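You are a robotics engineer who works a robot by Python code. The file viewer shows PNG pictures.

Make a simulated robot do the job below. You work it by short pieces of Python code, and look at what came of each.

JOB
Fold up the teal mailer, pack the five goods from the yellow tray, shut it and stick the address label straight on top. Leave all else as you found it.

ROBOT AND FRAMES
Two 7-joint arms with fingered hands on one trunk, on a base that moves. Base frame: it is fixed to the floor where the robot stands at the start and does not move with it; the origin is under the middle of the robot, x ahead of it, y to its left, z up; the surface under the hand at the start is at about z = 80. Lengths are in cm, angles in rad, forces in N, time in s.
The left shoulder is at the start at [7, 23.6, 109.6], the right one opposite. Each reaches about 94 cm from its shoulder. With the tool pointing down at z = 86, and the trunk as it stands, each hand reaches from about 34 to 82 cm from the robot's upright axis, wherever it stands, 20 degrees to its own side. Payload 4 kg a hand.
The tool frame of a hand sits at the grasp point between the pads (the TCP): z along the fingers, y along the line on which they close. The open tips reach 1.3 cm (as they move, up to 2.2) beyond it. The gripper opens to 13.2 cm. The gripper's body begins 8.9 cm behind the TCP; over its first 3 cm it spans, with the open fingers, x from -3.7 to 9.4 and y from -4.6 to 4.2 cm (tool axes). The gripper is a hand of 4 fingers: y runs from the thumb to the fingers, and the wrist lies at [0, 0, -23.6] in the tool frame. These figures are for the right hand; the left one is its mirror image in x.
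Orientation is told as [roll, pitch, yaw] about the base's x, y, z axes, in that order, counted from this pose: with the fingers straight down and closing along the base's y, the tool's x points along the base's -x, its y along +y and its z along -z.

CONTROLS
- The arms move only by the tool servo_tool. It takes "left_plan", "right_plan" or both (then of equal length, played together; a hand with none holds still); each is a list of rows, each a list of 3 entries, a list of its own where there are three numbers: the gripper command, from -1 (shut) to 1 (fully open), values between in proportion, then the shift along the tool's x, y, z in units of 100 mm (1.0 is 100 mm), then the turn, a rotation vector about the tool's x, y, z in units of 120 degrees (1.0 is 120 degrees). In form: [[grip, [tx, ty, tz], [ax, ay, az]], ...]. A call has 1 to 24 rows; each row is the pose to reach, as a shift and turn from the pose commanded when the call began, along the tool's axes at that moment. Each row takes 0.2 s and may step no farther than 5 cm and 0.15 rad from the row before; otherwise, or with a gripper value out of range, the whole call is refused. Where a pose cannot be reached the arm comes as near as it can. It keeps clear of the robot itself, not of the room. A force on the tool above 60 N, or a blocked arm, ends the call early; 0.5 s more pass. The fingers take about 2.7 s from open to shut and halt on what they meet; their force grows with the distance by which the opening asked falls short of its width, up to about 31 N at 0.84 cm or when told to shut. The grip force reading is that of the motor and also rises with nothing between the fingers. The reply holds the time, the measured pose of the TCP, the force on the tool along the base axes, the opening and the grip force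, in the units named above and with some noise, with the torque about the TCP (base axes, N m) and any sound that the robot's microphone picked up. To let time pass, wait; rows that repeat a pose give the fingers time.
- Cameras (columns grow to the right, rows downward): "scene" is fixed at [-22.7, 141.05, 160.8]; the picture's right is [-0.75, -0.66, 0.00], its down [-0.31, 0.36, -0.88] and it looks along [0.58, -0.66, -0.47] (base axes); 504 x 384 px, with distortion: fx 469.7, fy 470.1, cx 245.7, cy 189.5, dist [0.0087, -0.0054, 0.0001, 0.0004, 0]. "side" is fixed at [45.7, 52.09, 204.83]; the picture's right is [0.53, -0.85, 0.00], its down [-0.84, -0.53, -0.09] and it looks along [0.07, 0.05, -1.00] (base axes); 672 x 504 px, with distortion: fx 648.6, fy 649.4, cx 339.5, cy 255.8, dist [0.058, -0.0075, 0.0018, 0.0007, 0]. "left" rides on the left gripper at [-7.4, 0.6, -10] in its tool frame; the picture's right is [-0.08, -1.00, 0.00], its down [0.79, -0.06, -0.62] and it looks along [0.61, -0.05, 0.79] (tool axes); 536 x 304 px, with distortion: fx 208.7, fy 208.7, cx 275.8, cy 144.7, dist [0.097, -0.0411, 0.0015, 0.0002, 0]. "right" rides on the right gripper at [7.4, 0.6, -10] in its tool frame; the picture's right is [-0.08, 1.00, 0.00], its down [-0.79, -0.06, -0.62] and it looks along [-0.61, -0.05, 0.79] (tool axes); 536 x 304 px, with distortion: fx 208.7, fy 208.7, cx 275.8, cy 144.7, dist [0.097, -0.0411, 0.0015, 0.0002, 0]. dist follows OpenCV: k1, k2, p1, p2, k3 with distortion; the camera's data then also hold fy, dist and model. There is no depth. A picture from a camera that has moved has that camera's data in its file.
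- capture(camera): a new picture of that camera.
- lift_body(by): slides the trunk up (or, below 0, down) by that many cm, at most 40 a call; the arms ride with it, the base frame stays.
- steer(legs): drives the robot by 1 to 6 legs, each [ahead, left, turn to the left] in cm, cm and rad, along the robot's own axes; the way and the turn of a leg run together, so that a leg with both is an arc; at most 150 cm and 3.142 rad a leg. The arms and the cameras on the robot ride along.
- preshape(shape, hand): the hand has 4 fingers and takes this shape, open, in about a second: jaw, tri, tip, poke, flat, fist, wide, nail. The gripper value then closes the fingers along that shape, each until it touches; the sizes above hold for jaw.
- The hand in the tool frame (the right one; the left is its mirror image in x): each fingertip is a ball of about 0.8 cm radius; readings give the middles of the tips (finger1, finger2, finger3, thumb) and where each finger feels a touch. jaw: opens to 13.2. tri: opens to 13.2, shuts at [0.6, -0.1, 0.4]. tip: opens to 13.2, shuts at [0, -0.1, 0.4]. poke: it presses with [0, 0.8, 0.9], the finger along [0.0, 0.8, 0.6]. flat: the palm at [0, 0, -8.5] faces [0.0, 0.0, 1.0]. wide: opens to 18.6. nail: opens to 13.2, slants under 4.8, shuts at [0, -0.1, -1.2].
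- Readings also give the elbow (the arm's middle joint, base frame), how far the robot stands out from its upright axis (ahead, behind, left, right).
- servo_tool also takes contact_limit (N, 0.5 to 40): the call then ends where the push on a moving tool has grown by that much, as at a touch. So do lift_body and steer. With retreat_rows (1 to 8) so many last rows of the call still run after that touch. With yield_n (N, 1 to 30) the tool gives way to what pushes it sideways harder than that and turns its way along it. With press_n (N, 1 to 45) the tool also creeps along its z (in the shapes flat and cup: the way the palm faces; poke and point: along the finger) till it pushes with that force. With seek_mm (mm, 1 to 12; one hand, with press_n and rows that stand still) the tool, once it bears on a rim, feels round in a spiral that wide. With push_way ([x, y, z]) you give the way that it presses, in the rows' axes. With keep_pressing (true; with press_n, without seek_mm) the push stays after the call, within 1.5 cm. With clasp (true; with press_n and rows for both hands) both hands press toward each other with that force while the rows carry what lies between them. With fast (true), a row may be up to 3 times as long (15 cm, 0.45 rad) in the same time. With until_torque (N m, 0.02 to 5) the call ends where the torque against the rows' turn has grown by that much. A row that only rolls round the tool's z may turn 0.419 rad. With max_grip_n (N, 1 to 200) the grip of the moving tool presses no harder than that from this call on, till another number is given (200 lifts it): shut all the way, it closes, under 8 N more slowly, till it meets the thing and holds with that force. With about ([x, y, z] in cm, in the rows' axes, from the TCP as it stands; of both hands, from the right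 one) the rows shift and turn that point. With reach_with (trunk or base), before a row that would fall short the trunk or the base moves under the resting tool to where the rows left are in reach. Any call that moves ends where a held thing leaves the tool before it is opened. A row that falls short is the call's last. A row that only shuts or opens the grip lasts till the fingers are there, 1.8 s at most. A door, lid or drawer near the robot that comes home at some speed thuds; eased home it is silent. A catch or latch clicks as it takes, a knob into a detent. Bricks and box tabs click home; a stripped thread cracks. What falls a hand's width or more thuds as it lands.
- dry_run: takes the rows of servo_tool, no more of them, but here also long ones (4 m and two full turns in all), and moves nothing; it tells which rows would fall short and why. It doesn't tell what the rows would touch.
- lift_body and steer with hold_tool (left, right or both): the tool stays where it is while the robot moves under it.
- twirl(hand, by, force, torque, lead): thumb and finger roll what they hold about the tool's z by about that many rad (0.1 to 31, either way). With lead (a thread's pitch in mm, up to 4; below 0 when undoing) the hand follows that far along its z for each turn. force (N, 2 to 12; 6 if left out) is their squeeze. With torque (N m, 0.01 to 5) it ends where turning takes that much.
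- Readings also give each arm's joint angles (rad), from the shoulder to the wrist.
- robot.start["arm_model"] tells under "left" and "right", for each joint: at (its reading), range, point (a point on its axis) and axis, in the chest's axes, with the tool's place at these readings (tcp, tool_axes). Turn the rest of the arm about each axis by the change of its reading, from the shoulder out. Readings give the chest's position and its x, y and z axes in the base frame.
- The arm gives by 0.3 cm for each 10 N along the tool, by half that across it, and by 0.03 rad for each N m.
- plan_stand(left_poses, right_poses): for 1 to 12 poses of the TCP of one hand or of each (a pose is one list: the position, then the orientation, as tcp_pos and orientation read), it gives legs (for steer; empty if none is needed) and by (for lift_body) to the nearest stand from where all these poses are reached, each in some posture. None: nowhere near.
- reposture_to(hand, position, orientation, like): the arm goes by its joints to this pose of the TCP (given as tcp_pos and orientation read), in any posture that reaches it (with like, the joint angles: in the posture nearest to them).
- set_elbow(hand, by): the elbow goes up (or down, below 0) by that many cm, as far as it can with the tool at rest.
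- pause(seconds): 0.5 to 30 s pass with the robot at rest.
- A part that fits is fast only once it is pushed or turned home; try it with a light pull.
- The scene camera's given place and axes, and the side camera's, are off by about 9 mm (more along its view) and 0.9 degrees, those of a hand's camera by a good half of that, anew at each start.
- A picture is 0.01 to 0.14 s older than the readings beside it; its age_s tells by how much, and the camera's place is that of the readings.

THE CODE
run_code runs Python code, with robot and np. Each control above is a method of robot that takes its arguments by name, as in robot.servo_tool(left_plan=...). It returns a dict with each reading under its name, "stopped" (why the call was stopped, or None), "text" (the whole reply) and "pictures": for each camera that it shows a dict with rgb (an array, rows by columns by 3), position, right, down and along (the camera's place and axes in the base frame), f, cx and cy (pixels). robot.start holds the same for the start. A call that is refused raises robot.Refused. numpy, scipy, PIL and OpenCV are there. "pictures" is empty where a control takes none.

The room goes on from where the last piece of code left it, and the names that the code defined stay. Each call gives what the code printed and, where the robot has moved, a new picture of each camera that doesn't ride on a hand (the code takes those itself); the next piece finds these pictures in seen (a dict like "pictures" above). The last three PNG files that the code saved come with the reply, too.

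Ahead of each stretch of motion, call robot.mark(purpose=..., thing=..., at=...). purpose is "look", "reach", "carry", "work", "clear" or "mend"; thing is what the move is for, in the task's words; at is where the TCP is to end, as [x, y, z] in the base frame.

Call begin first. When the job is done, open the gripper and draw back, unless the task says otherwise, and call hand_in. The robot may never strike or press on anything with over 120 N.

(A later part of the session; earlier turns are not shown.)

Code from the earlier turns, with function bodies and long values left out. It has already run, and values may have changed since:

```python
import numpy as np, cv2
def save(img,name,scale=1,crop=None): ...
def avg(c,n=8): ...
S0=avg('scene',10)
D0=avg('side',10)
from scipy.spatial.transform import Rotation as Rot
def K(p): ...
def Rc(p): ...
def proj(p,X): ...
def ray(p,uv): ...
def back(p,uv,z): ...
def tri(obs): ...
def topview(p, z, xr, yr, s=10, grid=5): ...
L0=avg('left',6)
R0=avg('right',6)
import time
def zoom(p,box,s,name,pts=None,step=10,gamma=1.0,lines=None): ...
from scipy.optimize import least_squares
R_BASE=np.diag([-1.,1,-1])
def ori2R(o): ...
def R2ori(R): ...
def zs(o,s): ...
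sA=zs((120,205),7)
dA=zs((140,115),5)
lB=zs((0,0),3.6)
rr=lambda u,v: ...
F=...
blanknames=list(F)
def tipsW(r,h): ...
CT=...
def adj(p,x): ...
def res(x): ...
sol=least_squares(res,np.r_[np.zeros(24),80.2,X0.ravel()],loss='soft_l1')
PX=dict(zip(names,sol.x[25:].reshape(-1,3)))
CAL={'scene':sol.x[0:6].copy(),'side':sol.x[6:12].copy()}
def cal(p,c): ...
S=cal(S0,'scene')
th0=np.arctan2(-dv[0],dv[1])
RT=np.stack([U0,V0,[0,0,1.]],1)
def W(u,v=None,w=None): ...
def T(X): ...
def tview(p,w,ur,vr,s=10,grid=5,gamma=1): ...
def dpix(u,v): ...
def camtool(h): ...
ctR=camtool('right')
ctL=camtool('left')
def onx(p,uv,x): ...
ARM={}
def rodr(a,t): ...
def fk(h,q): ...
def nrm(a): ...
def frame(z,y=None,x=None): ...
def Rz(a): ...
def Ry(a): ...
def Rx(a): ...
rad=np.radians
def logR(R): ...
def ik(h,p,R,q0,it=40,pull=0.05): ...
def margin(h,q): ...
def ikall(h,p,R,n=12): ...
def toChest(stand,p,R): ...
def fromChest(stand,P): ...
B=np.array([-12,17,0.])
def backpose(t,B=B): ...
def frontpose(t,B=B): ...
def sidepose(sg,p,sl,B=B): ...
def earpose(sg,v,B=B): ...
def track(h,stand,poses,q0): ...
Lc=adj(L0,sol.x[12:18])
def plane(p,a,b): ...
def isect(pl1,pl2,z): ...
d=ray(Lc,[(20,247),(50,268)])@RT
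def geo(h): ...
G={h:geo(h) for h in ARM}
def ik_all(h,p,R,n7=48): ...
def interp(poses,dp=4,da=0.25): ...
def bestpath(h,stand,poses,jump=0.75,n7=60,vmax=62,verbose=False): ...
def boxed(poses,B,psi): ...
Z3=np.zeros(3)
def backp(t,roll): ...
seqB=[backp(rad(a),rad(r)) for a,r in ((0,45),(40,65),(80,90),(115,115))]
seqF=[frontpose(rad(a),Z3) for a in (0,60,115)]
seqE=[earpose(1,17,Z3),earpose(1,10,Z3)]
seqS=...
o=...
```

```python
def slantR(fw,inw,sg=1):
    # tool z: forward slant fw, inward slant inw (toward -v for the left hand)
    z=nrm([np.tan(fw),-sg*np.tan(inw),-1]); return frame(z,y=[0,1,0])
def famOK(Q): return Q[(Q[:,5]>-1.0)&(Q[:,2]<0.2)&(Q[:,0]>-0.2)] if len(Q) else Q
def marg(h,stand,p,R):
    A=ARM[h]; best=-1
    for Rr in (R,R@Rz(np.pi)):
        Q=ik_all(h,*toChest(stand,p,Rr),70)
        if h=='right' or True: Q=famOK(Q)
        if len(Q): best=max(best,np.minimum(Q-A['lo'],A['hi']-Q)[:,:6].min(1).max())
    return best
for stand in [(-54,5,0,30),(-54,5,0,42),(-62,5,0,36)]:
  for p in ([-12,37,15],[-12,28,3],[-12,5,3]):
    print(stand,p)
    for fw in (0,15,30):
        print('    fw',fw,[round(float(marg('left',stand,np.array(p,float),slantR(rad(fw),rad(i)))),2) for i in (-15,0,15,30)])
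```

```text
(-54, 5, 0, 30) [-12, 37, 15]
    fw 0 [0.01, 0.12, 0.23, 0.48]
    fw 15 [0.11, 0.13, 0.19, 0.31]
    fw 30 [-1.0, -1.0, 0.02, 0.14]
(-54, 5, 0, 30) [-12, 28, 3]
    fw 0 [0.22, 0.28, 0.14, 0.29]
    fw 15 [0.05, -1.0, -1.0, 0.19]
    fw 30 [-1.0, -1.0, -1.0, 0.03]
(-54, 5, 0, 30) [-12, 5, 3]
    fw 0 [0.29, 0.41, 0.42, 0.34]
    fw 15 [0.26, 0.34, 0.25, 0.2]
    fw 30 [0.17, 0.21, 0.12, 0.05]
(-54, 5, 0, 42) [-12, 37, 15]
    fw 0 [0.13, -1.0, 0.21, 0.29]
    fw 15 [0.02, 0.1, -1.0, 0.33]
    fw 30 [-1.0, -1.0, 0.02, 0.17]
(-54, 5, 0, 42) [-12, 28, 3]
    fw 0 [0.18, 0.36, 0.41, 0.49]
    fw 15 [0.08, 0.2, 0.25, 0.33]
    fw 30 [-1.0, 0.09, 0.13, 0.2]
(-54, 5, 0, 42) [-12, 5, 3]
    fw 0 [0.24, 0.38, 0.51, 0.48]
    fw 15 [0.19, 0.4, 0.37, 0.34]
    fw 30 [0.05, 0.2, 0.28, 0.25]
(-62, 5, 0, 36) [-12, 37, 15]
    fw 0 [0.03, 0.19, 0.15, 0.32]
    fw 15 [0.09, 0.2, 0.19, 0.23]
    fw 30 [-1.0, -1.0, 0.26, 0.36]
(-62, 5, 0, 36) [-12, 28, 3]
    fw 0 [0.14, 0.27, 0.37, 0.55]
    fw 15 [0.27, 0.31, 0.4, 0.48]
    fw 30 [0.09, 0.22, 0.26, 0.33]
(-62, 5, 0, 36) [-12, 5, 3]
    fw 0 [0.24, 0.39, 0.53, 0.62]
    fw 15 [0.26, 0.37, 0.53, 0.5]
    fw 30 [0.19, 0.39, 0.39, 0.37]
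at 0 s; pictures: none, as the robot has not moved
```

```python
TH=0.22
def H(R=np.eye(3),t=(0,0,0)):
    M=np.eye(4); M[:3,:3]=R; M[:3,3]=t; return M
def hinge(pt,ax,a):
    R=rodr(nrm(ax),a); pt=np.asarray(pt,float); return H(R,pt-R@pt)
def boxmodel(a,B=(0,0,0),psi=0):
    g=lambda k:rad(a.get(k,0)); z=TH/2
    M0=H(Rz(psi),B); P={}
    def add(n,M,poly): P[n]=(M,np.array(poly,float))
    add('floor',M0,[(-7.75,-11.85),(7.75,-11.85),(7.75,11.85),(-7.75,11.85)])
    Mf=M0@hinge((-7.75,0,z),(0,1,0),g('front')); add('front',Mf,[(-7.75,-11.55),(-7.75,11.55),(-15.45,11.55),(-15.45,-11.55)])
    Mb=M0@hinge((7.75,0,z),(0,-1,0),g('back')); add('back',Mb,[(7.75,-11.55),(15.6,-11.55),(15.6,11.55),(7.75,11.55)])
    Ml=Mb@hinge((15.6,0,z),(0,-1,0),g('lid')); add('lid',Ml,[(15.6,-10.85),(30.55,-10.85),(30.55,10.85),(15.6,10.85)])
    Mt=Ml@hinge((30.55,0,z),(0,-1,0),g('tuck')); add('tuck',Mt,[(30.55,-10.3),(36.5,-10.3),(37.6,-9.8),(38,-8.6),(38,8.6),(37.6,9.8),(36.5,10.3),(30.55,10.3)])
    for s,n in ((1,'L'),(-1,'R')):
        ax=(s,0,0)
        add('earF'+n,Mf@hinge((0,s*11.55,z),ax,g('earF'+n)),[(-8.15,s*11.55),(-8.15,s*18.83),(-13.7,s*18.83),(-14.95,s*16.3),(-15.2,s*11.55)])
        add('earB'+n,Mb@hinge((0,s*11.55,z),ax,g('earB'+n)),[(8.15,s*11.55),(8.15,s*18.83),(13.8,s*18.83),(15.0,s*16.3),(15.25,s*11.55)])
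        add('dust'+n,Ml@hinge((0,s*10.85,z),ax,g('dust'+n)),[(15.9,s*10.85),(16.6,s*13),(18.6,s*15.3),(22.3,s*17.65),(27.45,s*17.65),(29.9,s*10.85)])
        Ms=M0@hinge((0,s*11.85,z),ax,g('side'+n)); add('side'+n,Ms,[(-7.7,s*11.85),(7.7,s*11.85),(7.7,s*19.75),(-7.7,s*19.75)])
        Mp=Ms@hinge((0,s*19.75,z),ax,g('roll'+n)/2); add('spine'+n,Mp,[(-7.4,s*19.75),(7.4,s*19.75),(7.4,s*20.35),(-7.4,s*20.35)])
        add('inner'+n,Mp@hinge((0,s*20.35,z),ax,g('roll'+n)/2),[(-7.4,s*20.35),(7.4,s*20.35),(7.1,s*28.05),(-7.1,s*28.05)])
    return P
def polyW(M,poly): return (np.c_[poly,np.full(len(poly),TH/2),np.ones(len(poly))]@M.T)[:,:3]
def dpanel(M,poly,X):
    Q=(X-M[:3,3])@M[:3,:3]; a=poly; b=np.roll(poly,-1,0); e=b-a
    d=Q[:,None,:2]-a[None]; t=np.clip((d*e).sum(2)/(e*e).sum(1),0,1); de=np.linalg.norm(d-t[...,None]*e,axis=2).min(1)
    cr=e[None,:,0]*d[...,1]-e[None,:,1]*d[...,0]; ins=(cr>=0).all(1)|(cr<=0).all(1)
    return np.hypot(np.where(ins,0,de),Q[:,2]-TH/2)-TH/2
def dbox(X,lo,hi):
    lo=np.array(lo,float);hi=np.array(hi,float); q=np.maximum(lo-X,X-hi); return np.linalg.norm(np.maximum(q,0),axis=1)+np.minimum(q.max(1),0)
ROOM={'table':((-16.4,-86,-3),(43.5,25.8,0)),'shelf':((23.4,-100,31.3),(44,16.8,70)),'printer':((31.7,-33.7,0),(43,-21.8,7.1)),'counter':((-150,67.5,-80),(-5,130,30))}
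GT=np.array([0.8,2.0,3.0,4.5,6.0,7.4]); ZT=np.array([0.5,0.5,0.5,0.5,0.5,0.5])
def tipz(g): return np.interp(g,GT,ZT)
def g2cmd(g): return float(np.clip((g-0.8)/6.6*2-1,-1,1))
def fingerline(g):
    b=np.array([3.0,-9.3]); t=np.array([g,tipz(g)]); d=t-b; L=np.linalg.norm(d); n=np.array([d[1],-d[0]])/L
    bul=np.sqrt(max(10.8**2-L*L,0))/2*0.8
    return [b,b+d*.5+n*bul,b+d*.79+n*bul*.6,t]
def handpts(h,g):
    s=1 if h=='right' else -1; out={}
    fl=fingerline(g); rr_=[1.1,1.05,.92,.8]
    for n,x,sy in (('fc',2.3*s,1),('fm',0,1),('fo',-2.3*s,1),('th',0,-1)):
        P=[]
        for i in range(3):
            for t in (0,.33,.66): q=fl[i]*(1-t)+fl[i+1]*t; P.append([x,sy*q[0]-(0.2 if sy<0 else 0),q[1],rr_[i]*(1-t)+rr_[i+1]*t])
        out[n]=np.array(P); out[n+'T']=np.array([[x,sy*g-(0.2 if sy<0 else 0),fl[3][1]-(0.1 if sy<0 else 0),.8]])
    out['palm']=np.array([[x,y,z,1.5] for x in (-2.4,0,2.4) for y in (-3.1,0,2.7) for z in (-10.1,-12.5)])
    out['cam']=np.array([[s*x,y,z,1.3] for x,z in ((5,-11.2),(6.5,-11),(7.6,-10.2),(8.2,-11.3),(7.6,-12.2)) for y in (0.3,0.9)])
    out['wrist']=np.array([[0,0,-15.5,3.5],[0,0,-18,3.5],[0,0,-20.5,3.7],[0,0,-23.6,4.9]])
    return out
def handW(h,p,R,g): return {k:(p+v[:,:3]@R.T,v[:,3]) for k,v in handpts(h,g).items()}
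def clear(h,p,R,g,box=None,other=None,lim=1.0,room=ROOM):
    hw=handW(h,p,R,g); res=[]
    for k,(X,r) in hw.items():
        for n,(M,poly) in (box or {}).items():
            d=(dpanel(M,poly,X)-r).min()
            if d<lim: res.append((round(float(d),1),k,n))
        for n,(lo,hi) in room.items():
            d=(dbox(X,lo,hi)-r).min()
            if d<lim: res.append((round(float(d),1),k,n))
        if other is not None:
            for n,(Y,r2) in other.items():
                d=(np.linalg.norm(X[:,None]-Y[None],axis=2)-r[:,None]-r2[None]).min()
                if d<lim+1: res.append((round(float(d),1),k,'other.'+n))
    return sorted(res)
def digit(h,n,g): return handpts(h,g)[n+'T'][0,:3]
def place(h,n,P,R,g): return (np.asarray(P,float)-R@digit(h,n,g),R,g)
def back_pose(th,g=None,dn=0,v=10.1):
    rho=rad(np.interp(th,[0,90],[45,0])); t=rad(th); roll=t+rho; tilt=rad(np.interp(th,[30,100],[0,8]))
    gg=(2.85+2.3*np.sin(rho))/(2*np.cos(rho)); g=g or gg
    r=np.array([np.cos(t),0,np.sin(t)]); n=np.array([-np.sin(t),0,np.cos(t)])
    R=frame(np.array([0,-1,0])*np.cos(tilt)-np.sin(tilt)*r,x=[-np.cos(roll),0,-np.sin(roll)])
    rf=7.5+2.3*np.cos(rho)+gg*np.sin(rho)
    return place('left','fc',np.array([7.75,v-2.3*np.sin(tilt),TH/2])+rf*r+(dn-0.8-TH/2)*n,R,g)
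def front_pose(th,g=2.2,dn=0,v=10.2):
    t=rad(th); roll=rad(min(th,98)); tilt=rad(np.interp(th,[20,90],[0,12]))
    r=np.array([-np.cos(t),0,np.sin(t)]); n=np.array([np.sin(t),0,np.cos(t)])
    R=frame(np.array([0,-1,0])*np.cos(tilt)-np.sin(tilt)*r,x=[np.cos(roll),0,-np.sin(roll)])
    return place('left','th',np.array([-7.75,v,TH/2])+6.3*r+(dn-0.8-TH/2)*n,R,g)
def hold_pose(sl,g=5.2,P=(1.0,-1.5,0)):
    # thumb and camera-side finger touch; hand leans toward the robot by sl about the line through them
    a=digit('right','th',g); b=digit('right','fc',g); e=nrm(b-a)
    z=nrm(np.array([0,0,1.])-e*e[2]); Mt=np.stack([np.cross(e,z),e,z],1)
    R=Ry(-sl)@R_BASE@Mt.T
    return (np.array(P)+[0,0,TH+.8]-R@(a+b)/2,R,g)
B=np.array([-12.3,17.3,0])
def sh(pose,B,psi=0): return (B+Rz(psi)@pose[0],Rz(psi)@pose[1],pose[2])
hp=sh(hold_pose(rad(36)),B); print(hp[1].round(2),clear('right',*hp,boxmodel({'back':120},B)))
for th in (0,20,45,70,90,105,120):
    print(th,clear('left',*sh(back_pose(th),B),boxmodel({'back':th},B),handW('right',*hp),0.7))
hp2=sh(hold_pose(rad(4)),B); print(clear('right',*hp2,boxmodel({'back':90,'front':120},B),lim=2))
for th in (0,20,45,70,90,105,120):
    print(th,clear('left',*sh(front_pose(th),B),boxmodel({'back':90,'front':th},B),handW('right',*hp2),0.7))
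```

```text
[[-0.79  0.17  0.59]
 [ 0.21  0.98  0.01]
 [-0.57  0.13 -0.81]] [(0.0, 'fcT', 'floor'), (0.0, 'fo', 'back'), (0.0, 'foT', 'back'), (0.0, 'thT', 'floor'), (0.1, 'fo', 'lid'), (0.2, 'fcT', 'table'), (0.2, 'thT', 'table'), (0.5, 'th', 'floor'), (0.6, 'fc', 'floor'), (0.7, 'th', 'table'), (0.8, 'fc', 'table'), (0.8, 'palm', 'lid')]
0 [(0.0, 'fcT', 'lid'), (0.2, 'fc', 'dustL'), (0.2, 'fc', 'lid'), (0.3, 'fcT', 'dustL'), (0.3, 'palm', 'earBL')]
20 [(0.0, 'fcT', 'lid'), (0.3, 'fc', 'dustL'), (0.3, 'fc', 'lid'), (0.3, 'fcT', 'dustL'), (0.5, 'palm', 'earBL')]
45 [(-0.0, 'fcT', 'lid'), (0.3, 'fcT', 'dustL'), (0.4, 'fc', 'dustL'), (0.4, 'fc', 'lid'), (0.5, 'palm', 'earBL')]
70 [(-0.0, 'fcT', 'lid'), (0.4, 'fc', 'dustL'), (0.4, 'fc', 'lid'), (0.4, 'fcT', 'dustL'), (0.4, 'fmT', 'back'), (0.4, 'fmT', 'lid'), (0.4, 'palm', 'earBL'), (0.6, 'fmT', 'dustL')]
90 [(-0.0, 'fcT', 'lid'), (-0.0, 'fmT', 'back'), (-0.0, 'foT', 'back'), (0.1, 'fmT', 'lid'), (0.4, 'fc', 'lid'), (0.4, 'fm', 'back'), (0.4, 'fm', 'lid'), (0.4, 'fmT', 'dustL'), (0.4, 'fo', 'back'), (0.5, 'fc', 'dustL'), (0.5, 'fcT', 'dustL'), (0.5, 'fm', 'dustL'), (0.5, 'fo', 'earBL'), (0.6, 'fm', 'earBL'), (0.6, 'foT', 'earBL'), (0.6, 'palm', 'earBL')]
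105 [(-0.0, 'fcT', 'lid'), (-0.0, 'fmT', 'back'), (-0.0, 'foT', 'back'), (0.1, 'fmT', 'lid'), (0.4, 'fc', 'lid'), (0.4, 'fm', 'back'), (0.4, 'fm', 'lid'), (0.4, 'fmT', 'dustL'), (0.4, 'fo', 'back'), (0.5, 'fc', 'dustL'), (0.5, 'fcT', 'dustL'), (0.5, 'fm', 'dustL'), (0.5, 'fo', 'earBL'), (0.5, 'foT', 'earBL'), (0.6, 'cam', 'dustL'), (0.6, 'fm', 'earBL'), (0.6, 'palm', 'earBL')]
120 [(0.0, 'fcT', 'lid'), (0.0, 'fmT', 'back'), (-0.0, 'foT', 'back'), (0.1, 'fmT', 'lid'), (0.4, 'fc', 'lid'), (0.4, 'fm', 'back'), (0.4, 'fm', 'lid'), (0.4, 'fmT', 'dustL'), (0.4, 'fo', 'back'), (0.5, 'fc', 'dustL'), (0.5, 'fcT', 'dustL'), (0.5, 'fm', 'dustL'), (0.5, 'fo', 'earBL'), (0.5, 'foT', 'earBL'), (0.6, 'cam', 'dustL'), (0.6, 'fm', 'earBL'), (0.6, 'palm', 'earBL')]
[(0.0, 'fcT', 'floor'), (0.0, 'thT', 'floor'), (0.2, 'fcT', 'table'), (0.2, 'fmT', 'floor'), (0.2, 'thT', 'table'), (0.3, 'foT', 'floor'), (0.4, 'fmT', 'table'), (0.5, 'foT', 'table'), (0.6, 'th', 'floor'), (0.7, 'fc', 'floor'), (0.8, 'th', 'table'), (0.9, 'fm', 'floor'), (1.0, 'fc', 'table'), (1.0, 'fo', 'floor'), (1.1, 'fm', 'table'), (1.3, 'fo', 'back'), (1.3, 'fo', 'table'), (1.4, 'foT', 'back'), (1.7, 'fo', 'lid'), (1.8, 'palm', 'lid')]
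0 [(0.0, 'thT', 'front'), (0.4, 'th', 'front'), (0.6, 'th', 'earFL')]
20 [(-0.0, 'thT', 'front'), (0.4, 'th', 'front'), (0.6, 'th', 'earFL')]
45 [(0.0, 'thT', 'front'), (0.4, 'th', 'front'), (0.6, 'th', 'earFL')]
70 [(0.0, 'thT', 'front'), (0.4, 'th', 'front'), (0.6, 'th', 'earFL')]
90 [(-0.0, 'thT', 'front'), (0.4, 'th', 'front'), (0.6, 'th', 'earFL')]
105 [(-0.0, 'thT', 'front'), (0.4, 'th', 'front'), (0.6, 'th', 'earFL')]
120 [(0.0, 'thT', 'front'), (0.3, 'th', 'front'), (0.6, 'palm', 'earFL'), (0.6, 'th', 'earFL')]
at 0 s; pictures: none, as the robot has not moved
```

```python
def mir(pose):
    M=np.diag([1,-1,1.]); return (M@pose[0],M@pose[1]@np.diag([-1,1,1.]),pose[2])
def side_pose(P,sl,g,fw=0):
    # left version; P = middle fingertip
    R=Ry(-fw)@frame([0,-np.sin(sl),-np.cos(sl)],y=[0,-np.cos(sl),np.sin(sl)])
    return place('left','fm',P,R,g)
sideL=[side_pose(*a) for a in [((0,27,-1.6),rad(35),7.4),((0,23,10),rad(25),7.4),((0,13,14),rad(15),6),((0,6,8),rad(12),4.3),((0,10.3,3.3),rad(8),1.3)]]
earL=[(np.array([u,v,3.9]),frame([0,-np.cos(.35),-np.sin(.35)],y=[1,0,0]),2.5) for u,v in [(-7,17.5),(0,10),(7,18),(0,10)]]
B=np.array([-12.0,17.3,0])
two=lambda L:[(a[0],a[1]) for a in L]
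Lb=[sh(back_pose(0,v=21),B)]+[sh(back_pose(t),B) for t in (0,45,90,118)]
Lf=[sh(front_pose(0,v=21),B)]+[sh(front_pose(t),B) for t in (0,45,90,118)]
Rs=[sh(hold_pose(rad(36)),Z3),sh(hold_pose(rad(36)),B),sh(hold_pose(rad(4)),B)]
for stand in [(u,v,0,cz) for u in (-53,-57) for v in (4,10) for cz in (30,36,42)]:
    o=[]
    for h,s in (('left',Lb),('left',Lf),('left',[sh(a,B) for a in earL]),('left',[sh(a,B) for a in sideL]),('right',Rs),('right',[sh(mir(a),B) for a in earL]),('right',[sh(mir(a),B) for a in sideL])):
        b,path=bestpath(h,stand,interp(two(s),6,0.35),n7=60,jump=0.9)
        o.append('--%d'%path if b is None else f'{b:.2f}/{max(abs(fromChest(stand,fk(h,q)[2][3])[1]) for q in path):.0f}')
    print(stand,o)
```

```text
(-53, 4, 0, 30) ['0.18/61', '0.41/62', '0.56/62', '0.16/59', '0.06/26', '0.18/45', '0.22/52']
(-53, 4, 0, 36) ['--6', '0.45/62', '0.66/62', '0.16/58', '0.02/24', '0.31/46', '0.24/51']
(-53, 4, 0, 42) ['--0', '0.48/62', '0.77/62', '--9', '0.01/29', '0.44/47', '0.28/50']
(-53, 10, 0, 30) ['0.37/65', '0.32/68', '0.44/67', '0.06/65', '0.12/26', '0.20/47', '0.05/47']
(-53, 10, 0, 36) ['0.27/66', '0.44/68', '0.54/67', '0.16/64', '0.08/27', '0.33/45', '0.09/46']
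(-53, 10, 0, 42) ['--0', '0.59/66', '0.68/67', '0.03/68', '0.00/27', '0.49/42', '0.16/46']
(-57, 4, 0, 30) ['--0', '0.50/62', '0.66/62', '0.26/57', '0.08/25', '0.30/46', '0.23/50']
(-57, 4, 0, 36) ['--0', '0.51/62', '0.72/62', '0.10/57', '0.03/27', '0.40/48', '0.35/50']
(-57, 4, 0, 42) ['--0', '0.47/61', '0.73/61', '0.08/61', '0.07/27', '0.55/46', '0.36/49']
(-57, 10, 0, 30) ['0.20/66', '0.39/68', '0.53/68', '0.06/64', '0.13/28', '0.32/46', '0.26/46']
(-57, 10, 0, 36) ['--0', '0.54/67', '0.63/68', '0.05/66', '0.17/26', '0.44/43', '0.31/45']
(-57, 10, 0, 42) ['--0', '0.66/66', '0.76/67', '0.13/67', '0.13/28', '0.57/43', '0.35/44']
at 0 s; pictures: none, as the robot has not moved
```

```python
B2=np.array([-5,3,0.])
holdL=[(np.array([0.5,4.5,1.5]),frame([0,-np.sin(.35),-np.cos(.35)],y=[1,0,0]),0.8)]
for stand in [(u,v,hd,cz) for u in (-54,-57) for v in (5,10) for hd in (-.15,-.3) for cz in (30,36)]:
    o=[]
    for h,s in (('left',Lb),('left',Lf),('left',[sh(a,B) for a in earL]),('left',[sh(a,B) for a in holdL]),('left',[sh(a,B2) for a in sideL]),('right',Rs),('right',[sh(mir(a),B) for a in earL]),('right',[sh(mir(a),B) for a in sideL])):
        b,path=bestpath(h,stand,interp(two(s),7,0.4),n7=60,jump=0.9)
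        o.append('--%d'%path if b is None else f'{b:.2f}/{max(abs(fromChest(stand,fk(h,q)[2][3])[1]) for q in path):.0f}')
    print(stand,o)
stand=(-55,8,-.2,32)
for s in Rs:
    Q=ik_all('right',*toChest(stand,*s[:2]),60); print(len(Q))
    for q in Q[np.linspace(0,len(Q)-1,5).astype(int)]: print('  ',q.round(2),fromChest(stand,fk('right',q)[2][3]).round(0))
```

```text
(-54, 5, -0.15, 30) ['0.23/60', '0.38/62', '0.50/62', '0.20/57', '0.14/58', '--5', '0.32/46', '0.32/50']
(-54, 5, -0.15, 36) ['0.12/61', '0.28/62', '0.58/62', '0.26/57', '0.07/55', '--6', '0.42/48', '0.40/49']
(-54, 5, -0.3, 30) ['0.25/58', '0.34/60', '0.47/60', '0.10/57', '0.15/59', '--5', '0.43/46', '0.34/48']
(-54, 5, -0.3, 36) ['0.18/58', '--0', '0.55/59', '0.16/57', '0.10/58', '--6', '0.53/47', '0.31/48']
(-54, 10, -0.15, 30) ['0.40/64', '0.27/66', '0.39/65', '0.00/57', '--7', '0.08/24', '0.33/46', '0.37/46']
(-54, 10, -0.15, 36) ['0.31/65', '0.24/65', '0.49/66', '0.10/57', '0.18/64', '0.03/26', '0.46/43', '0.34/45']
(-54, 10, -0.3, 30) ['0.40/63', '0.25/64', '0.37/65', '0.00/57', '0.07/63', '0.04/24', '0.44/45', '0.44/45']
(-54, 10, -0.3, 36) ['0.33/62', '0.06/64', '0.47/63', '0.10/56', '0.01/63', '--6', '0.55/43', '0.44/44']
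(-57, 5, -0.15, 30) ['0.13/60', '0.44/62', '0.40/62', '0.21/55', '0.16/59', '0.05/25', '0.41/46', '0.43/49']
(-57, 5, -0.15, 36) ['--0', '0.32/61', '0.66/61', '0.31/55', '0.17/59', '0.01/26', '0.51/47', '0.40/48']
(-57, 5, -0.3, 30) ['0.19/58', '0.33/60', '0.53/60', '0.19/54', '0.23/57', '--6', '0.53/46', '0.32/47']
(-57, 5, -0.3, 36) ['0.06/58', '0.07/59', '0.62/60', '0.24/55', '0.17/57', '--6', '0.62/46', '0.28/47']
(-57, 10, -0.15, 30) ['0.31/66', '0.33/66', '0.45/67', '0.10/58', '0.11/63', '0.11/25', '0.42/45', '0.39/45']
(-57, 10, -0.15, 36) ['0.20/65', '0.35/65', '0.55/67', '0.21/58', '0.26/63', '0.09/26', '0.55/43', '0.41/44']
(-57, 10, -0.3, 30) ['0.34/63', '0.31/64', '0.43/65', '0.10/58', '0.12/63', '0.06/25', '0.54/44', '0.41/44']
(-57, 10, -0.3, 36) ['0.26/63', '0.10/64', '0.52/64', '0.21/58', '0.07/60', '0.06/26', '0.64/44', '0.38/43']
23
   [ 0.81  0.17 -1.25  1.83  1.44 -1.85 -1.68] [-28. -24.   9.]
   [ 0.51  0.1  -0.85  1.93  0.51 -1.71 -1.17] [-35. -21.   3.]
   [ 0.37 -0.07 -0.49  1.93 -0.51 -1.71 -0.56] [-38. -16.   1.]
   [ 0.37 -0.38 -0.13  1.83 -1.43 -1.85 -0.05] [-36.  -6.   3.]
   [ 2.27 -0.18 -2.53  1.93 -0.49 -0.27  1.98] [-25. -14.  52.]
11
   [ 0.99 -0.08 -1.67  1.9   1.01 -2.   -0.76] [-24. -17.  13.]
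   [ 0.8  -0.04 -1.48  1.94  0.57 -1.93 -0.56] [-28. -17.   8.]
   [ 0.58 -0.07 -1.22  1.96 -0.05 -1.9  -0.25] [-33. -15.   4.]
   [ 0.45 -0.15 -1.06  1.95 -0.47 -1.92 -0.05] [-36. -12.   2.]
   [ 1.99 -0.39 -1.94  1.87 -1.24 -0.34  2.29] [-22.  -7.  44.]
4
   [ 1.67 -0.24 -1.65  1.42 -1.46  0.04  1.68] [-19. -12.  35.]
   [ 1.67 -0.24 -1.65  1.42 -1.46  0.04  1.68] [-19. -12.  35.]
   [ 1.86 -0.26 -1.85  1.49 -1.23  0.23  1.78] [-20. -11.  41.]
   [ 2.   -0.3  -2.    1.53 -1.02  0.36  1.88] [-21. -10.  44.]
   [ 2.11 -0.35 -2.11  1.57 -0.83  0.44  1.98] [-23.  -8.  47.]
at 0 s; pictures: none, as the robot has not moved
```

```python
def hold1(sl=rad(41),yaw=rad(30),g=4.0,P=(0.3,-1.5,0)):
    p,R,g=hold_pose(sl,g,(0,0,0)); M=Rz(yaw); return (np.array(P)+M@p,M@R,g)
def hold2(P=(1.0,2.0),sl=rad(22),g=0.8,fw=rad(2)):
    R=Ry(-fw)@frame([0,-np.sin(sl),-np.cos(sl)],y=[0,-np.cos(sl),np.sin(sl)])
    return place('left','th',[P[0],P[1],TH+.8],R,g)
hp=sh(hold1(),B); print(clear('right',*hp,boxmodel({'back':122},B),lim=1.2))
hp2=sh(mir(hold2((1.0,1.0))),B); print(clear('right',*hp2,boxmodel({'back':90,'front':120},B),lim=2))
Rs=[sh(hold1(),Z3),hp,hp2]
holdL=[hold2((1.0,4.5))]
for stand in [(u,v,hd,cz) for u in (-54,-56) for v in (7,10) for hd in (0,-.12) for cz in (30,34)]:
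    o=[]
    for h,s in (('left',Lb),('left',Lf),('left',[sh(a,B) for a in holdL]),('left',[sh(a,B2) for a in sideL]),('right',Rs),('right',[sh(mir(a),B) for a in earL]),('right',[sh(mir(a),B) for a in sideL])):
        b,path=bestpath(h,stand,interp(two(s),7,0.4),n7=60,jump=0.9)
        o.append('--%d'%path if b is None else f'{b:.2f}/{max(abs(fromChest(stand,fk(h,q)[2][3])[1]) for q in path):.0f}')
    print(stand,o)
stand=(-55,8,-.1,32)
for h,s in [('right',a) for a in Rs]+[('left',Lb[0]),('left',Lb[1]),('left',Lb[-1])]:
    Q=ik_all(h,*toChest(stand,*s[:2]),90); print(h,len(Q))
    for q in Q[np.linspace(0,len(Q)-1,5).astype(int)]: print('  ',q.round(2),fromChest(stand,fk(h,q)[2][3]).round(0))
```

```text
[(0.0, 'fcT', 'floor'), (-0.0, 'thT', 'floor'), (0.2, 'fcT', 'table'), (0.2, 'thT', 'table'), (0.4, 'th', 'floor'), (0.6, 'fc', 'floor'), (0.6, 'th', 'table'), (0.8, 'fc', 'table'), (1.1, 'palm', 'lid')]
[(0.0, 'thT', 'floor'), (0.2, 'thT', 'table'), (0.3, 'th', 'floor'), (0.5, 'fcT', 'floor'), (0.5, 'th', 'table'), (0.6, 'fmT', 'floor'), (0.7, 'fcT', 'table'), (0.7, 'foT', 'floor'), (0.8, 'fmT', 'table'), (0.9, 'foT', 'table'), (1.2, 'fc', 'floor'), (1.2, 'fc', 'front'), (1.3, 'fm', 'floor'), (1.4, 'fc', 'table'), (1.4, 'fo', 'floor'), (1.5, 'fm', 'table'), (1.6, 'fo', 'table')]
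(-54, 7, 0, 30) ['0.23/64', '0.37/65', '0.30/57', '0.26/62', '0.24/40', '0.22/47', '0.17/49']
(-54, 7, 0, 34) ['0.17/63', '0.46/65', '0.28/58', '0.37/61', '0.28/40', '0.29/47', '0.18/48']
(-54, 7, -0.12, 30) ['0.30/64', '0.35/64', '0.21/58', '0.04/62', '0.32/40', '0.30/46', '0.38/49']
(-54, 7, -0.12, 34) ['0.22/63', '0.41/64', '0.18/56', '0.20/62', '0.38/40', '0.37/46', '0.28/48']
(-54, 10, 0, 30) ['0.33/65', '0.34/68', '0.29/57', '0.35/64', '0.19/39', '0.23/46', '0.19/47']
(-54, 10, 0, 34) ['0.27/66', '0.42/67', '0.34/58', '0.38/64', '0.23/38', '0.33/42', '0.20/46']
(-54, 10, -0.12, 30) ['0.40/64', '0.28/67', '0.20/59', '0.23/64', '0.27/39', '0.31/46', '0.32/47']
(-54, 10, -0.12, 34) ['0.32/66', '0.23/66', '0.25/59', '0.17/64', '0.32/39', '0.38/45', '0.33/46']
(-56, 7, 0, 30) ['0.16/63', '0.43/65', '0.36/56', '0.34/61', '0.29/40', '0.27/46', '0.34/49']
(-56, 7, 0, 34) ['--5', '0.51/65', '0.40/57', '0.35/60', '0.34/40', '0.35/46', '0.29/48']
(-56, 7, -0.12, 30) ['0.22/63', '0.37/64', '0.27/57', '0.24/61', '0.38/39', '0.36/46', '0.39/48']
(-56, 7, -0.12, 34) ['0.16/63', '0.25/63', '0.31/57', '0.13/61', '0.42/39', '0.43/46', '0.34/47']
(-56, 10, 0, 30) ['0.27/65', '0.36/67', '0.33/56', '0.31/63', '0.24/39', '0.29/46', '0.30/46']
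(-56, 10, 0, 34) ['0.19/65', '0.45/68', '0.39/57', '0.30/63', '0.28/39', '0.37/42', '0.19/46']
(-56, 10, -0.12, 30) ['0.32/64', '0.32/67', '0.26/57', '0.23/64', '0.32/38', '0.37/45', '0.43/46']
(-56, 10, -0.12, 34) ['0.27/65', '0.27/67', '0.30/58', '0.20/63', '0.38/38', '0.44/45', '0.30/45']
right 22
   [ 0.39 -0.   -0.59  2.    1.46 -1.79 -2.66] [-35. -16.   1.]
   [ 0.21 -0.21 -0.34  2.07  0.76 -1.68 -2.33] [-40.  -9.  -0.]
   [ 0.13 -0.37 -0.14  2.09  0.15 -1.65 -1.99] [-42.  -4.   1.]
   [ 1.32  0.72 -1.45  2.05 -0.96 -0.58  0.71] [-26. -40.  25.]
   [ 2.14  0.36 -2.54  2.09 -0.22 -0.4   1.11] [-23. -30.  48.]
right 27
   [ 0.78  0.12 -1.55  2.12  1.41 -1.74 -1.58] [-26. -20.   7.]
   [ 0.4   0.12 -1.15  2.19  0.51 -1.64 -1.18] [-36. -19.   1.]
   [ 0.17 -0.04 -0.79  2.19 -0.41 -1.63 -0.71] [-42. -14.  -2.]
   [ 0.03 -0.33 -0.49  2.14 -1.25 -1.71 -0.3 ] [-46.  -4.  -0.]
   [ 2.35 -0.35 -2.32  2.19 -0.46 -0.55  1.99] [-25.  -5.  53.]
right 10
   [ 1.44  0.17 -1.45  1.77 -1.3  -0.1   1.45] [-17. -22.  28.]
   [ 1.73  0.16 -1.79  1.82 -0.96  0.07  1.58] [-17. -22.  37.]
   [ 1.95  0.08 -2.05  1.85 -0.66  0.17  1.72] [-18. -20.  44.]
   [ 2.13 -0.03 -2.26  1.87 -0.37  0.23  1.85] [-20. -16.  49.]
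   [ 2.34 -0.26 -2.54  1.88  0.06  0.25  2.06] [-24.  -8.  53.]
left 28
   [ 0.92  1.01 -1.48  0.85 -0.07  1.65 -3.  ] [-26.  57.  20.]
   [ 0.83  0.98 -1.4   0.81  0.37  1.67 -2.6 ] [-27.  56.  18.]
   [ 0.73  0.85 -1.21  0.63  0.83  1.82 -2.12] [-26.  53.  14.]
   [ 1.13  0.87 -1.78  0.62 -0.83  1.82  2.53] [-22.  53.  21.]
   [ 1.    0.99 -1.54  0.81 -0.38  1.67  3.  ] [-25.  56.  21.]
left 35
   [ 0.9   1.01 -1.43  1.16 -0.08  1.34 -3.  ] [-27.  57.  19.]
   [ 0.96  0.98 -1.69  1.1   0.61  1.34 -2.46] [-26.  56.  19.]
   [ 0.92  0.82 -1.77  0.82  1.29  1.36 -1.85] [-24.  52.  16.]
   [ 0.92  0.86 -1.18  0.9  -1.17  1.34  2.39] [-23.  53.  18.]
   [ 0.87  0.99 -1.3   1.13 -0.45  1.34  3.  ] [-26.  56.  19.]
left 16
   [ 0.02  0.85  0.19  1.71 -1.42  0.7   1.45] [-40.  57.  10.]
   [-0.07  1.15 -0.07  1.8  -0.89  0.9   1.65] [-41.  62.  18.]
   [ 0.12  1.41 -0.57  1.85 -0.31  0.98  1.92] [-39.  64.  25.]
   [-1.1   1.84  0.24  1.83  0.55  0.96  2.33] [-32.  63.  34.]
   [-1.13  2.15 -0.08  1.76  1.16  0.81  2.6 ] [-25.  58.  37.]
at 0 s; pictures: none, as the robot has not moved
```

```python
LAST=dict(robot.start)
def upd(r):
    for k,v in r.items():
        if k!='pictures': LAST[k]=v
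    return r
def legto(u,v,hd):
    x,y,a=LAST['robot x, y, heading']; P=W(u,v,0); phi=th0+hd-a
    d=Rz(a).T@np.array([P[0]-x,P[1]-y,0])
    if abs(phi)<1e-4: return [float(d[0]),float(d[1]),0.0]
    s,c=np.sin(phi)/phi,(1-np.cos(phi))/phi
    al=np.linalg.solve(np.array([[s,-c],[c,s]]),d[:2]); return [float(al[0]),float(al[1]),float(phi)]
leg=legto(-54.5,8.5,-0.08); print(leg)
robot.mark(purpose='reach',thing='teal mailer',at=W(-0.7,8,20.4).round(1).tolist())
r=upd(robot.steer(legs=[leg])); print(r['text'])
```

```text
[-7.73112062015162, 60.077495598145596, 0.09226839915325237]
clock: 4.0
left_tcp_pos: [30.19, 112.87, 106.45]
left_orientation: [-0.001, 0.002, 0.085]
left_force: [0.1, -0.3, -0.8]
left_torque: [0.01, -0.02, -0.01]
left_grip_width: 13.19
left_gripper_force: 0.1
left_shape: jaw
left_fingertips: [[-2.34, 7.46, 0.52], [0.08, 7.31, 0.5], [2.26, 7.33, 0.5], [0.04, -7.66, 0.35]]
left_joint angles: [-0.15, 2.559, -0.016, 1.614, -1.223, 0.958, -2.843]
left_elbow: [0.5, 102.55, 138.03]
right_tcp_pos: [43.45, 67.3, 100.45]
right_orientation: [-0.004, 0.002, 0.084]
right_force: [0.5, -0.4, 0.5]
right_torque: [0.0, -0.01, 0.01]
right_grip_width: 13.19
right_gripper_force: 0.0
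right_shape: jaw
right_fingertips: [[2.28, 7.43, 0.53], [-0.05, 7.42, 0.44], [-2.33, 7.35, 0.55], [0.04, -7.53, 0.38]]
right_joint angles: [2.238, -0.052, -1.923, 1.232, -1.463, 0.75, 1.204]
right_elbow: [25.95, 43.32, 130.14]
trunk travel left (down, up): [-57.5, 36.5]
robot x, y, heading: [-10.26, 59.19, 0.083]
stands out: [59.5, 28.8, 58.8, 29.5]
chest position: [-9.9, 59.19, 109.52]
chest axes: [[0.9965, 0.0834, -0.0031], [-0.0834, 0.9965, -0.0022], [0.0029, 0.0024, 1.0]]
at 4 s; pictures: scene, side
```

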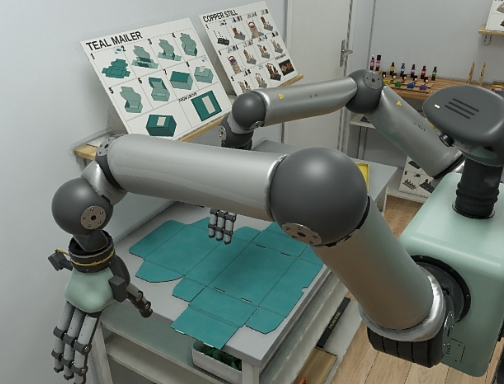

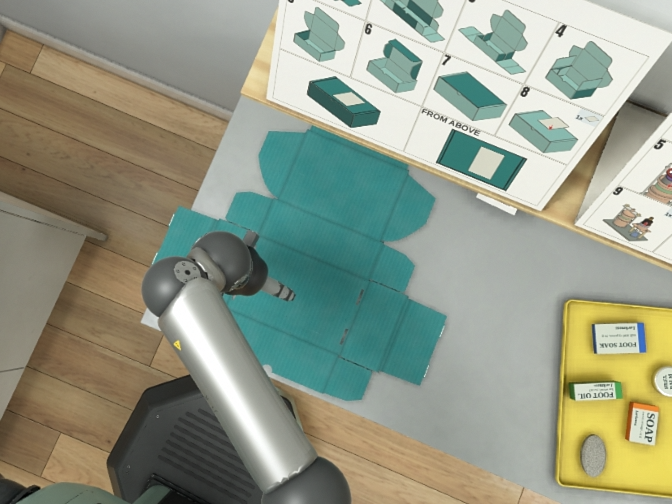

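```python
S1=avg('scene',6); D1=avg('side',6); L1=avg('left',6); R1=avg('right',6); st1=dict(LAST)
# hand camera corrections, kept in the camera's own axes
HC={'left':np.r_[Rc(L0)@sol.x[12:15],Rc(L0)@sol.x[15:18]],'right':np.r_[Rc(R0)@sol.x[18:21],Rc(R0)@sol.x[21:24]]}
ODO={'R':np.eye(3),'t':np.zeros(3)}   # world = R @ odom + t
def o2w(X): return np.asarray(X,float)@ODO['R'].T+ODO['t']
def w2o(X): return (np.asarray(X,float)-ODO['t'])@ODO['R']
def cal(p,c,hc=None,odo=None):
    if c in CAL: return adj(p,CAL[c])
    x=(hc or HC)[c]; od=odo or ODO; M=Rc(p).T; q=adj(p,np.r_[M@x[:3],M@x[3:]])
    q['position']=od['R']@q['position']+od['t']
    for k in ('right','down','along'): q[k]=od['R']@q[k]
    return q
def boxlines(p,box):
    out=[]
    for n,(M,poly) in box.items():
        X=polyW(M,poly); X=np.r_[X,X[:1]]
        Y=np.concatenate([np.linspace(a,b,8) for a,b in zip(X[:-1],X[1:])]); uv=proj(p,W(Y))
        for a,b in zip(uv[:-1],uv[1:]): out.append([a,b])
    return out
def tipsT(h,r=None): return T(o2w(tipsW(r or LAST,h)))
b0=boxmodel({},(0,0,-0.11))
p=cal(R1,'right'); zoom(R1,(0,0,536,304),2.8,'a.png',lines=boxlines(p,b0),pts=proj(p,W(tipsT('right'))),step=20)
p=cal(L1,'left'); zoom(L1,(0,0,536,304),2.5,'b.png',lines=boxlines(p,b0),pts=proj(p,W(tipsT('left'))),step=20)
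p=cal(S1,'scene'); zoom(S1,(30,190,340,384),5,'c.png',lines=boxlines(p,b0),pts=proj(p,W(np.r_[tipsT('left'),tipsT('right')])),step=20)
```

```text
at 4 s; pictures: a.png, b.png, c.png
```

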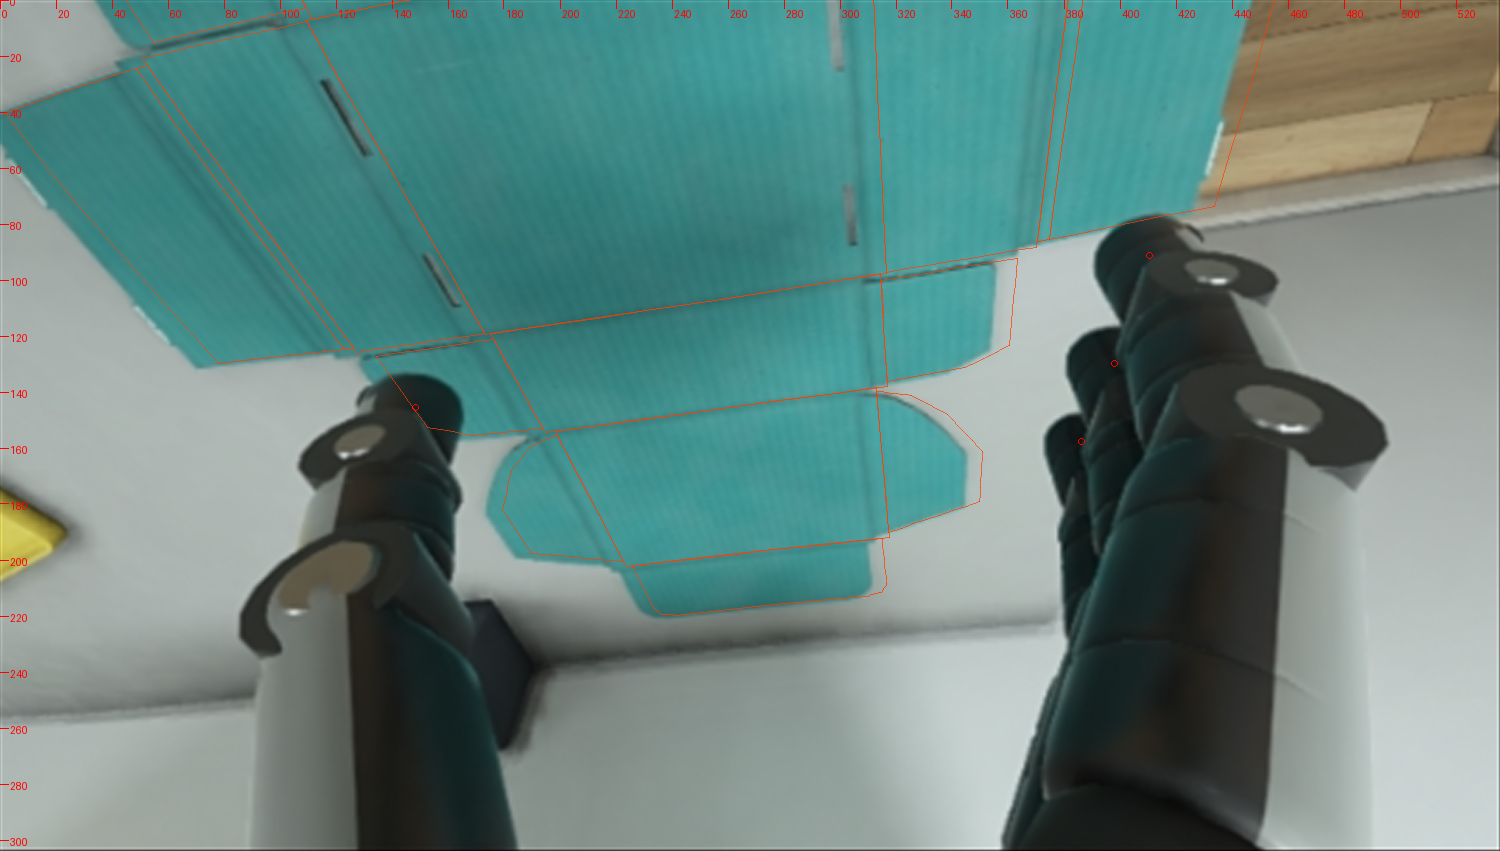

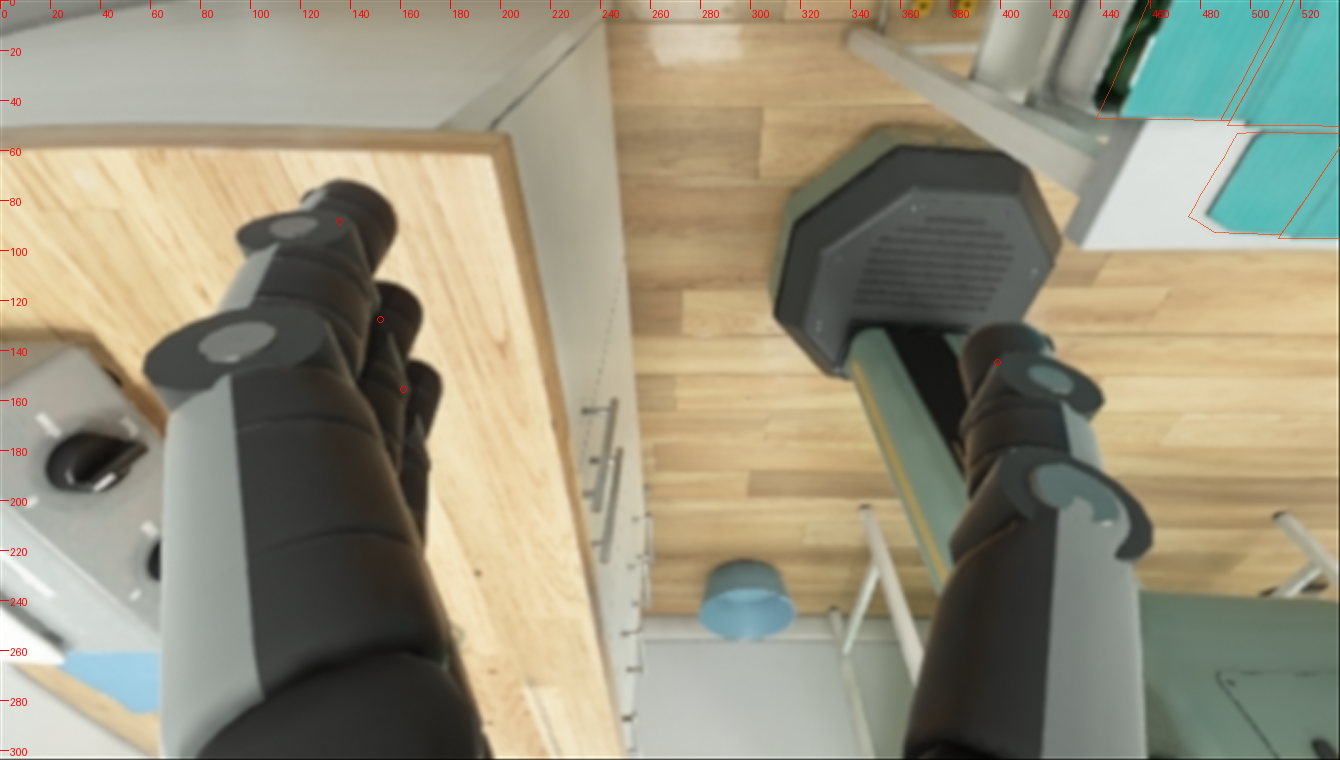

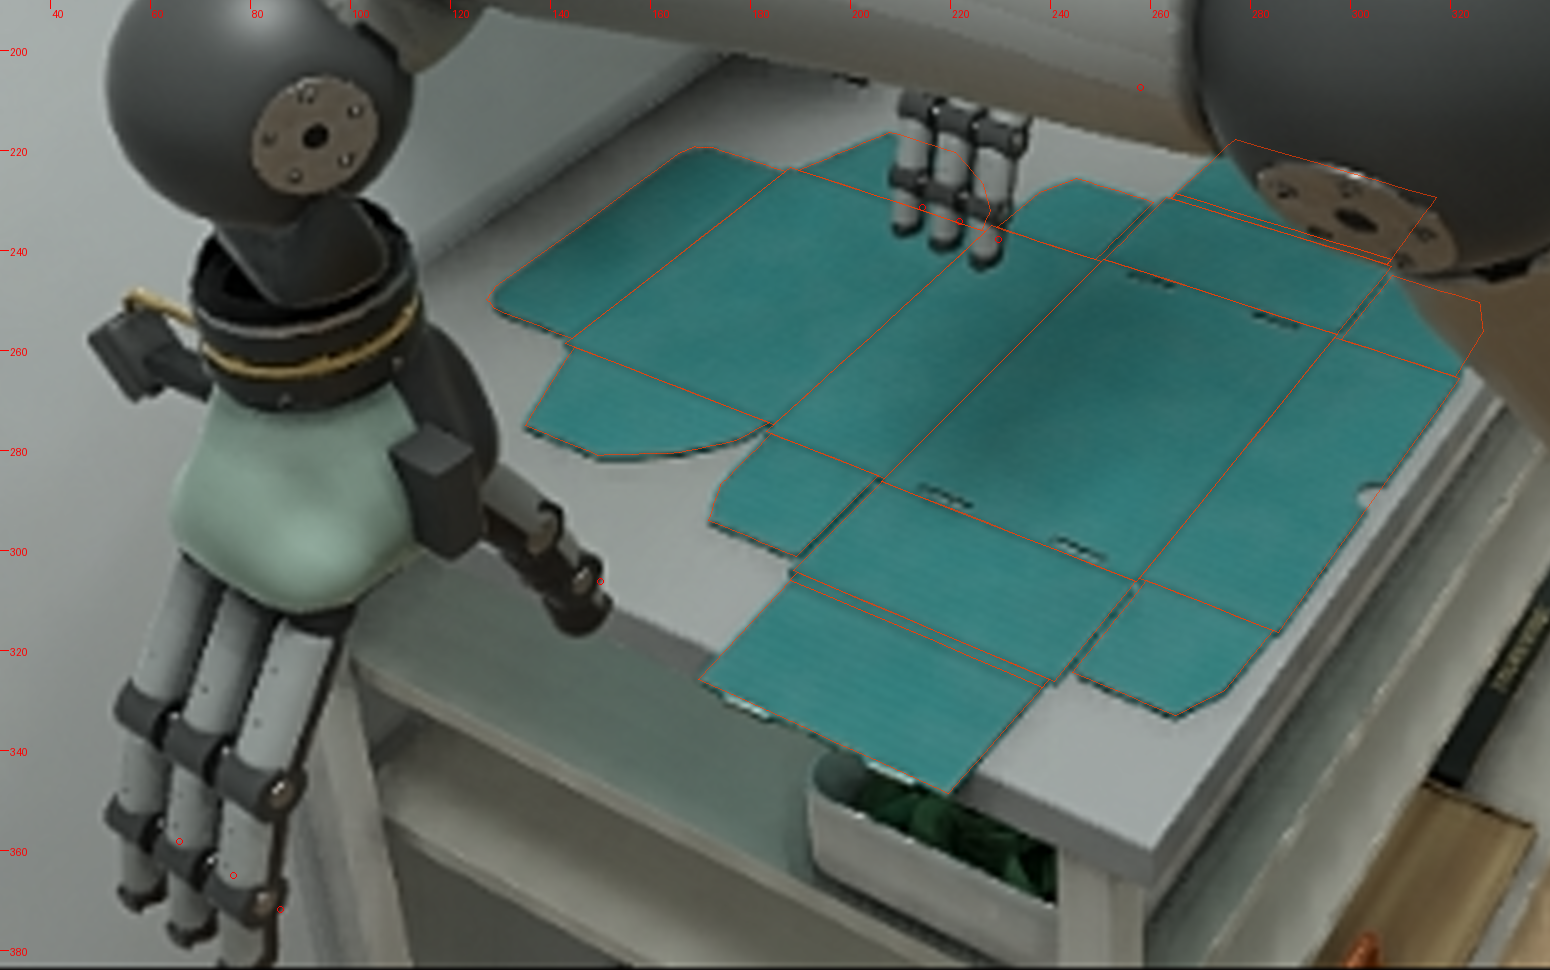

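```python
r28=zs((0,0),2.8); l25=zs((0,0),2.5); s5=zs((30,190),5)
F['slotRB']={'s':sA(982,286)}; F['tablecorner']={'s':s5(1152,846),'d':dA(2,1035)}; F['earBL_i']={'s':sA(482,675)}
blanknames+=['slotRB','tablecorner','earBL_i']
for n,uv in {'slotRF':(347,117),'slotRB':(442,281),'slotLB':(850,215),'floorBL':(863,281),'innerR_back':(197,368),'earBL_i':(995,262),'earBL_c':(992,350),'dustL':(965,506),'dustR':(517,558),'hingeL':(862,393),'hingeR':(540,439),'tuckL':(874,541),'tuckR':(612,568),'tabL_b':(1215,148)}.items(): F[n]['R']=r28(*uv)
for n,uv in {'innerL_front':(1122,116),'earFL_c':(1207,214),'tablecorner':(1083,249),'tabL_f':(1146,62)}.items(): F[n]['L']=l25(*uv)
tl1=tipsW(st1,'left'); tr1=tipsW(st1,'right')
CT1=[('s',tl1[0],s5(140,888)),('s',tl1[1],s5(192,923)),('s',tl1[3],s5(577,609)),('s',tr1[2],s5(907,220)),('s',tr1[1],s5(946,235)),('s',tr1[0],s5(986,253))]
a6=zs((360,60),6); b6=zs((70,110),6)
SIL={'right':[(0,a6(320,99)),(0,a6(250,118)),(0,a6(200,158)),(1,a6(210,342)),(1,a6(160,362)),(1,a6(128,400)),(2,a6(135,527)),(2,a6(95,545)),(3,b6(455,141)),(3,b6(510,152)),(3,b6(555,188)),(3,b6(400,155))],
     'left':[(0,lB(495,258)),(0,lB(540,272)),(0,lB(568,310)),(0,lB(455,270)),(1,lB(560,405)),(1,lB(595,422)),(1,lB(608,455)),(2,lB(600,518)),(2,lB(630,538)),(3,lB(1450,465)),(3,lB(1410,474)),(3,lB(1385,505)),(3,lB(1490,478))]}
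NOM=np.array([[2.3,7.4,.5],[0,7.4,.5],[-2.3,7.4,.5],[0,-7.6,.4]])
def mkodo(x,c): 
    R=Rot.from_rotvec([0,0,x[2]]).as_matrix(); c=np.array([c[0],c[1],0]); return {'R':R,'t':c-R@c+np.array([x[0],x[1],0])}
I_ODO={'R':np.eye(3),'t':np.zeros(3)}
names=list(F)
X0=np.array([PX[n] if n in PX else back(S,[F[n]['s']],80)[0] for n in names])
c1=st1['robot x, y, heading']
def unpack(x):
    hc={'left':x[12:18],'right':x[18:24]}; od=mkodo(x[25:28],c1)
    cs={'s':adj(S0,x[:6]),'d':adj(D0,x[6:12]),'l':cal(L0,'left',hc,I_ODO),'r':cal(R0,'right',hc,I_ODO),'L':cal(L1,'left',hc,od),'R':cal(R1,'right',hc,od)}
    return hc,od,cs
def res2(x):
    hc,od,cs=unpack(x); X=x[29:].reshape(-1,3); out=[]
    for n,P in zip(names,X):
        for c,uv in F[n].items(): out+=list((proj(cs[c],P)[0]-uv)/(0.4 if c in 'sd' else 0.8))
        if n.startswith(('floor','slot')): out.append((P[2]-x[24])/0.02)
        elif n=='tablecorner': out.append((P[2]-x[24]+.22)/0.05)
        elif n in blanknames: out.append((P[2]-x[24])/0.1)
    for c,P,uv in CT: out+=list((proj(cs[c],P)[0]-uv)/0.9)
    for c,P,uv in CT1: out+=list((proj(cs[c],od['R']@P+od['t'])[0]-uv)/1.0)
    for h,ct in (('right',ctR),('left',ctL)):
        ct=dict(ct); ct['position']=np.array([7.4 if h=='right' else -7.4,.6,-10]); q=cal(ct,h,hc,I_ODO)
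        for i,uv in SIL[h]:
            c=NOM[i]*([1,1,1] if h=='right' else [-1,1,1]); out.append((np.linalg.norm(np.cross(ray(q,uv)[0],c-q['position']))-x[28])/0.12)
    for i in range(4):
        k=1 if i<2 else .55
        out+=list(x[6*i:6*i+3]/(0.7*k))+list(x[6*i+3:6*i+6]/(0.011*k))
    out+=[(x[24]-80.2)/0.5,(x[28]-.8)/.08]
    return np.array(out)
sol2=least_squares(res2,np.r_[CAL['scene'],CAL['side'],HC['left'],HC['right'],80,0,0,0,.8,X0.ravel()],loss='soft_l1',max_nfev=25)
x=sol2.x; print(x[:24].reshape(4,6),x[24:29],sol2.cost,len(sol2.fun))
PX=dict(zip(names,x[29:].reshape(-1,3)))
for n in names: print(n,T(PX[n]).round(2))
```

```text
[[ 1.394 -0.823  0.473  0.007 -0.009 -0.014]
 [ 0.599  0.22   0.089 -0.002  0.003  0.004]
 [-0.135  0.045 -0.137  0.003  0.004 -0.001]
 [ 0.246 -0.261 -0.103  0.001  0.     0.004]] [80.229 -0.185  0.996 -0.     0.833] 32.12275622960019 332
innerL_back [ 7.01 27.85  0.23]
innerL_front [-7.08 27.77  0.32]
innerR_back [  7.01 -27.98   0.21]
innerR_front [ -7.16 -27.94   0.2 ]
dustL [27.25 17.57  0.26]
dustR [ 27.35 -17.55   0.23]
earBL_c [13.7  18.64  0.22]
earBR_c [ 13.68 -18.73   0.21]
earFL_c [-13.67  18.68   0.23]
earFR_c [-13.68 -18.72   0.23]
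earFR_i [ -8.24 -18.7    0.21]
slotLB [ 4.03 11.16  0.23]
slotLF [-4.06 11.15  0.23]
slotRF [ -4.12 -11.22   0.23]
floorBL [ 7.77 11.55  0.23]
floorFL [-7.83 11.59  0.23]
floorFR [ -7.82 -11.64   0.23]
hingeL [15.65 10.7   0.21]
hingeR [ 15.61 -11.04   0.23]
tuckL [30.38 10.56  0.24]
tuckR [ 30.33 -10.72   0.19]
frontL [-15.43  11.4    0.17]
frontR [-15.34 -11.55   0.21]
notch [-15.45  -0.01   0.21]
tabL_f [-4.09 28.03  0.24]
tabL_b [ 4.   28.1   0.21]
soak1 [ 14.88 -63.98   1.86]
soak2 [ 19.85 -61.75   1.83]
soak3 [ 16.12 -53.63   1.62]
soak4 [ 11.14 -55.89   1.76]
oil1 [  5.2  -62.2    3.41]
oil2 [  7.89 -60.95   3.39]
oil3 [  4.28 -53.36   3.07]
oil4 [  1.6  -54.62   3.17]
balm [ 11.6  -69.85   1.91]
slotRB [  4.08 -11.31   0.23]
tablecorner [-16.27  25.65  -0.  ]
earBL_i [ 8.14 18.65  0.21]
at 4 s; pictures: none, as the robot has not moved
```

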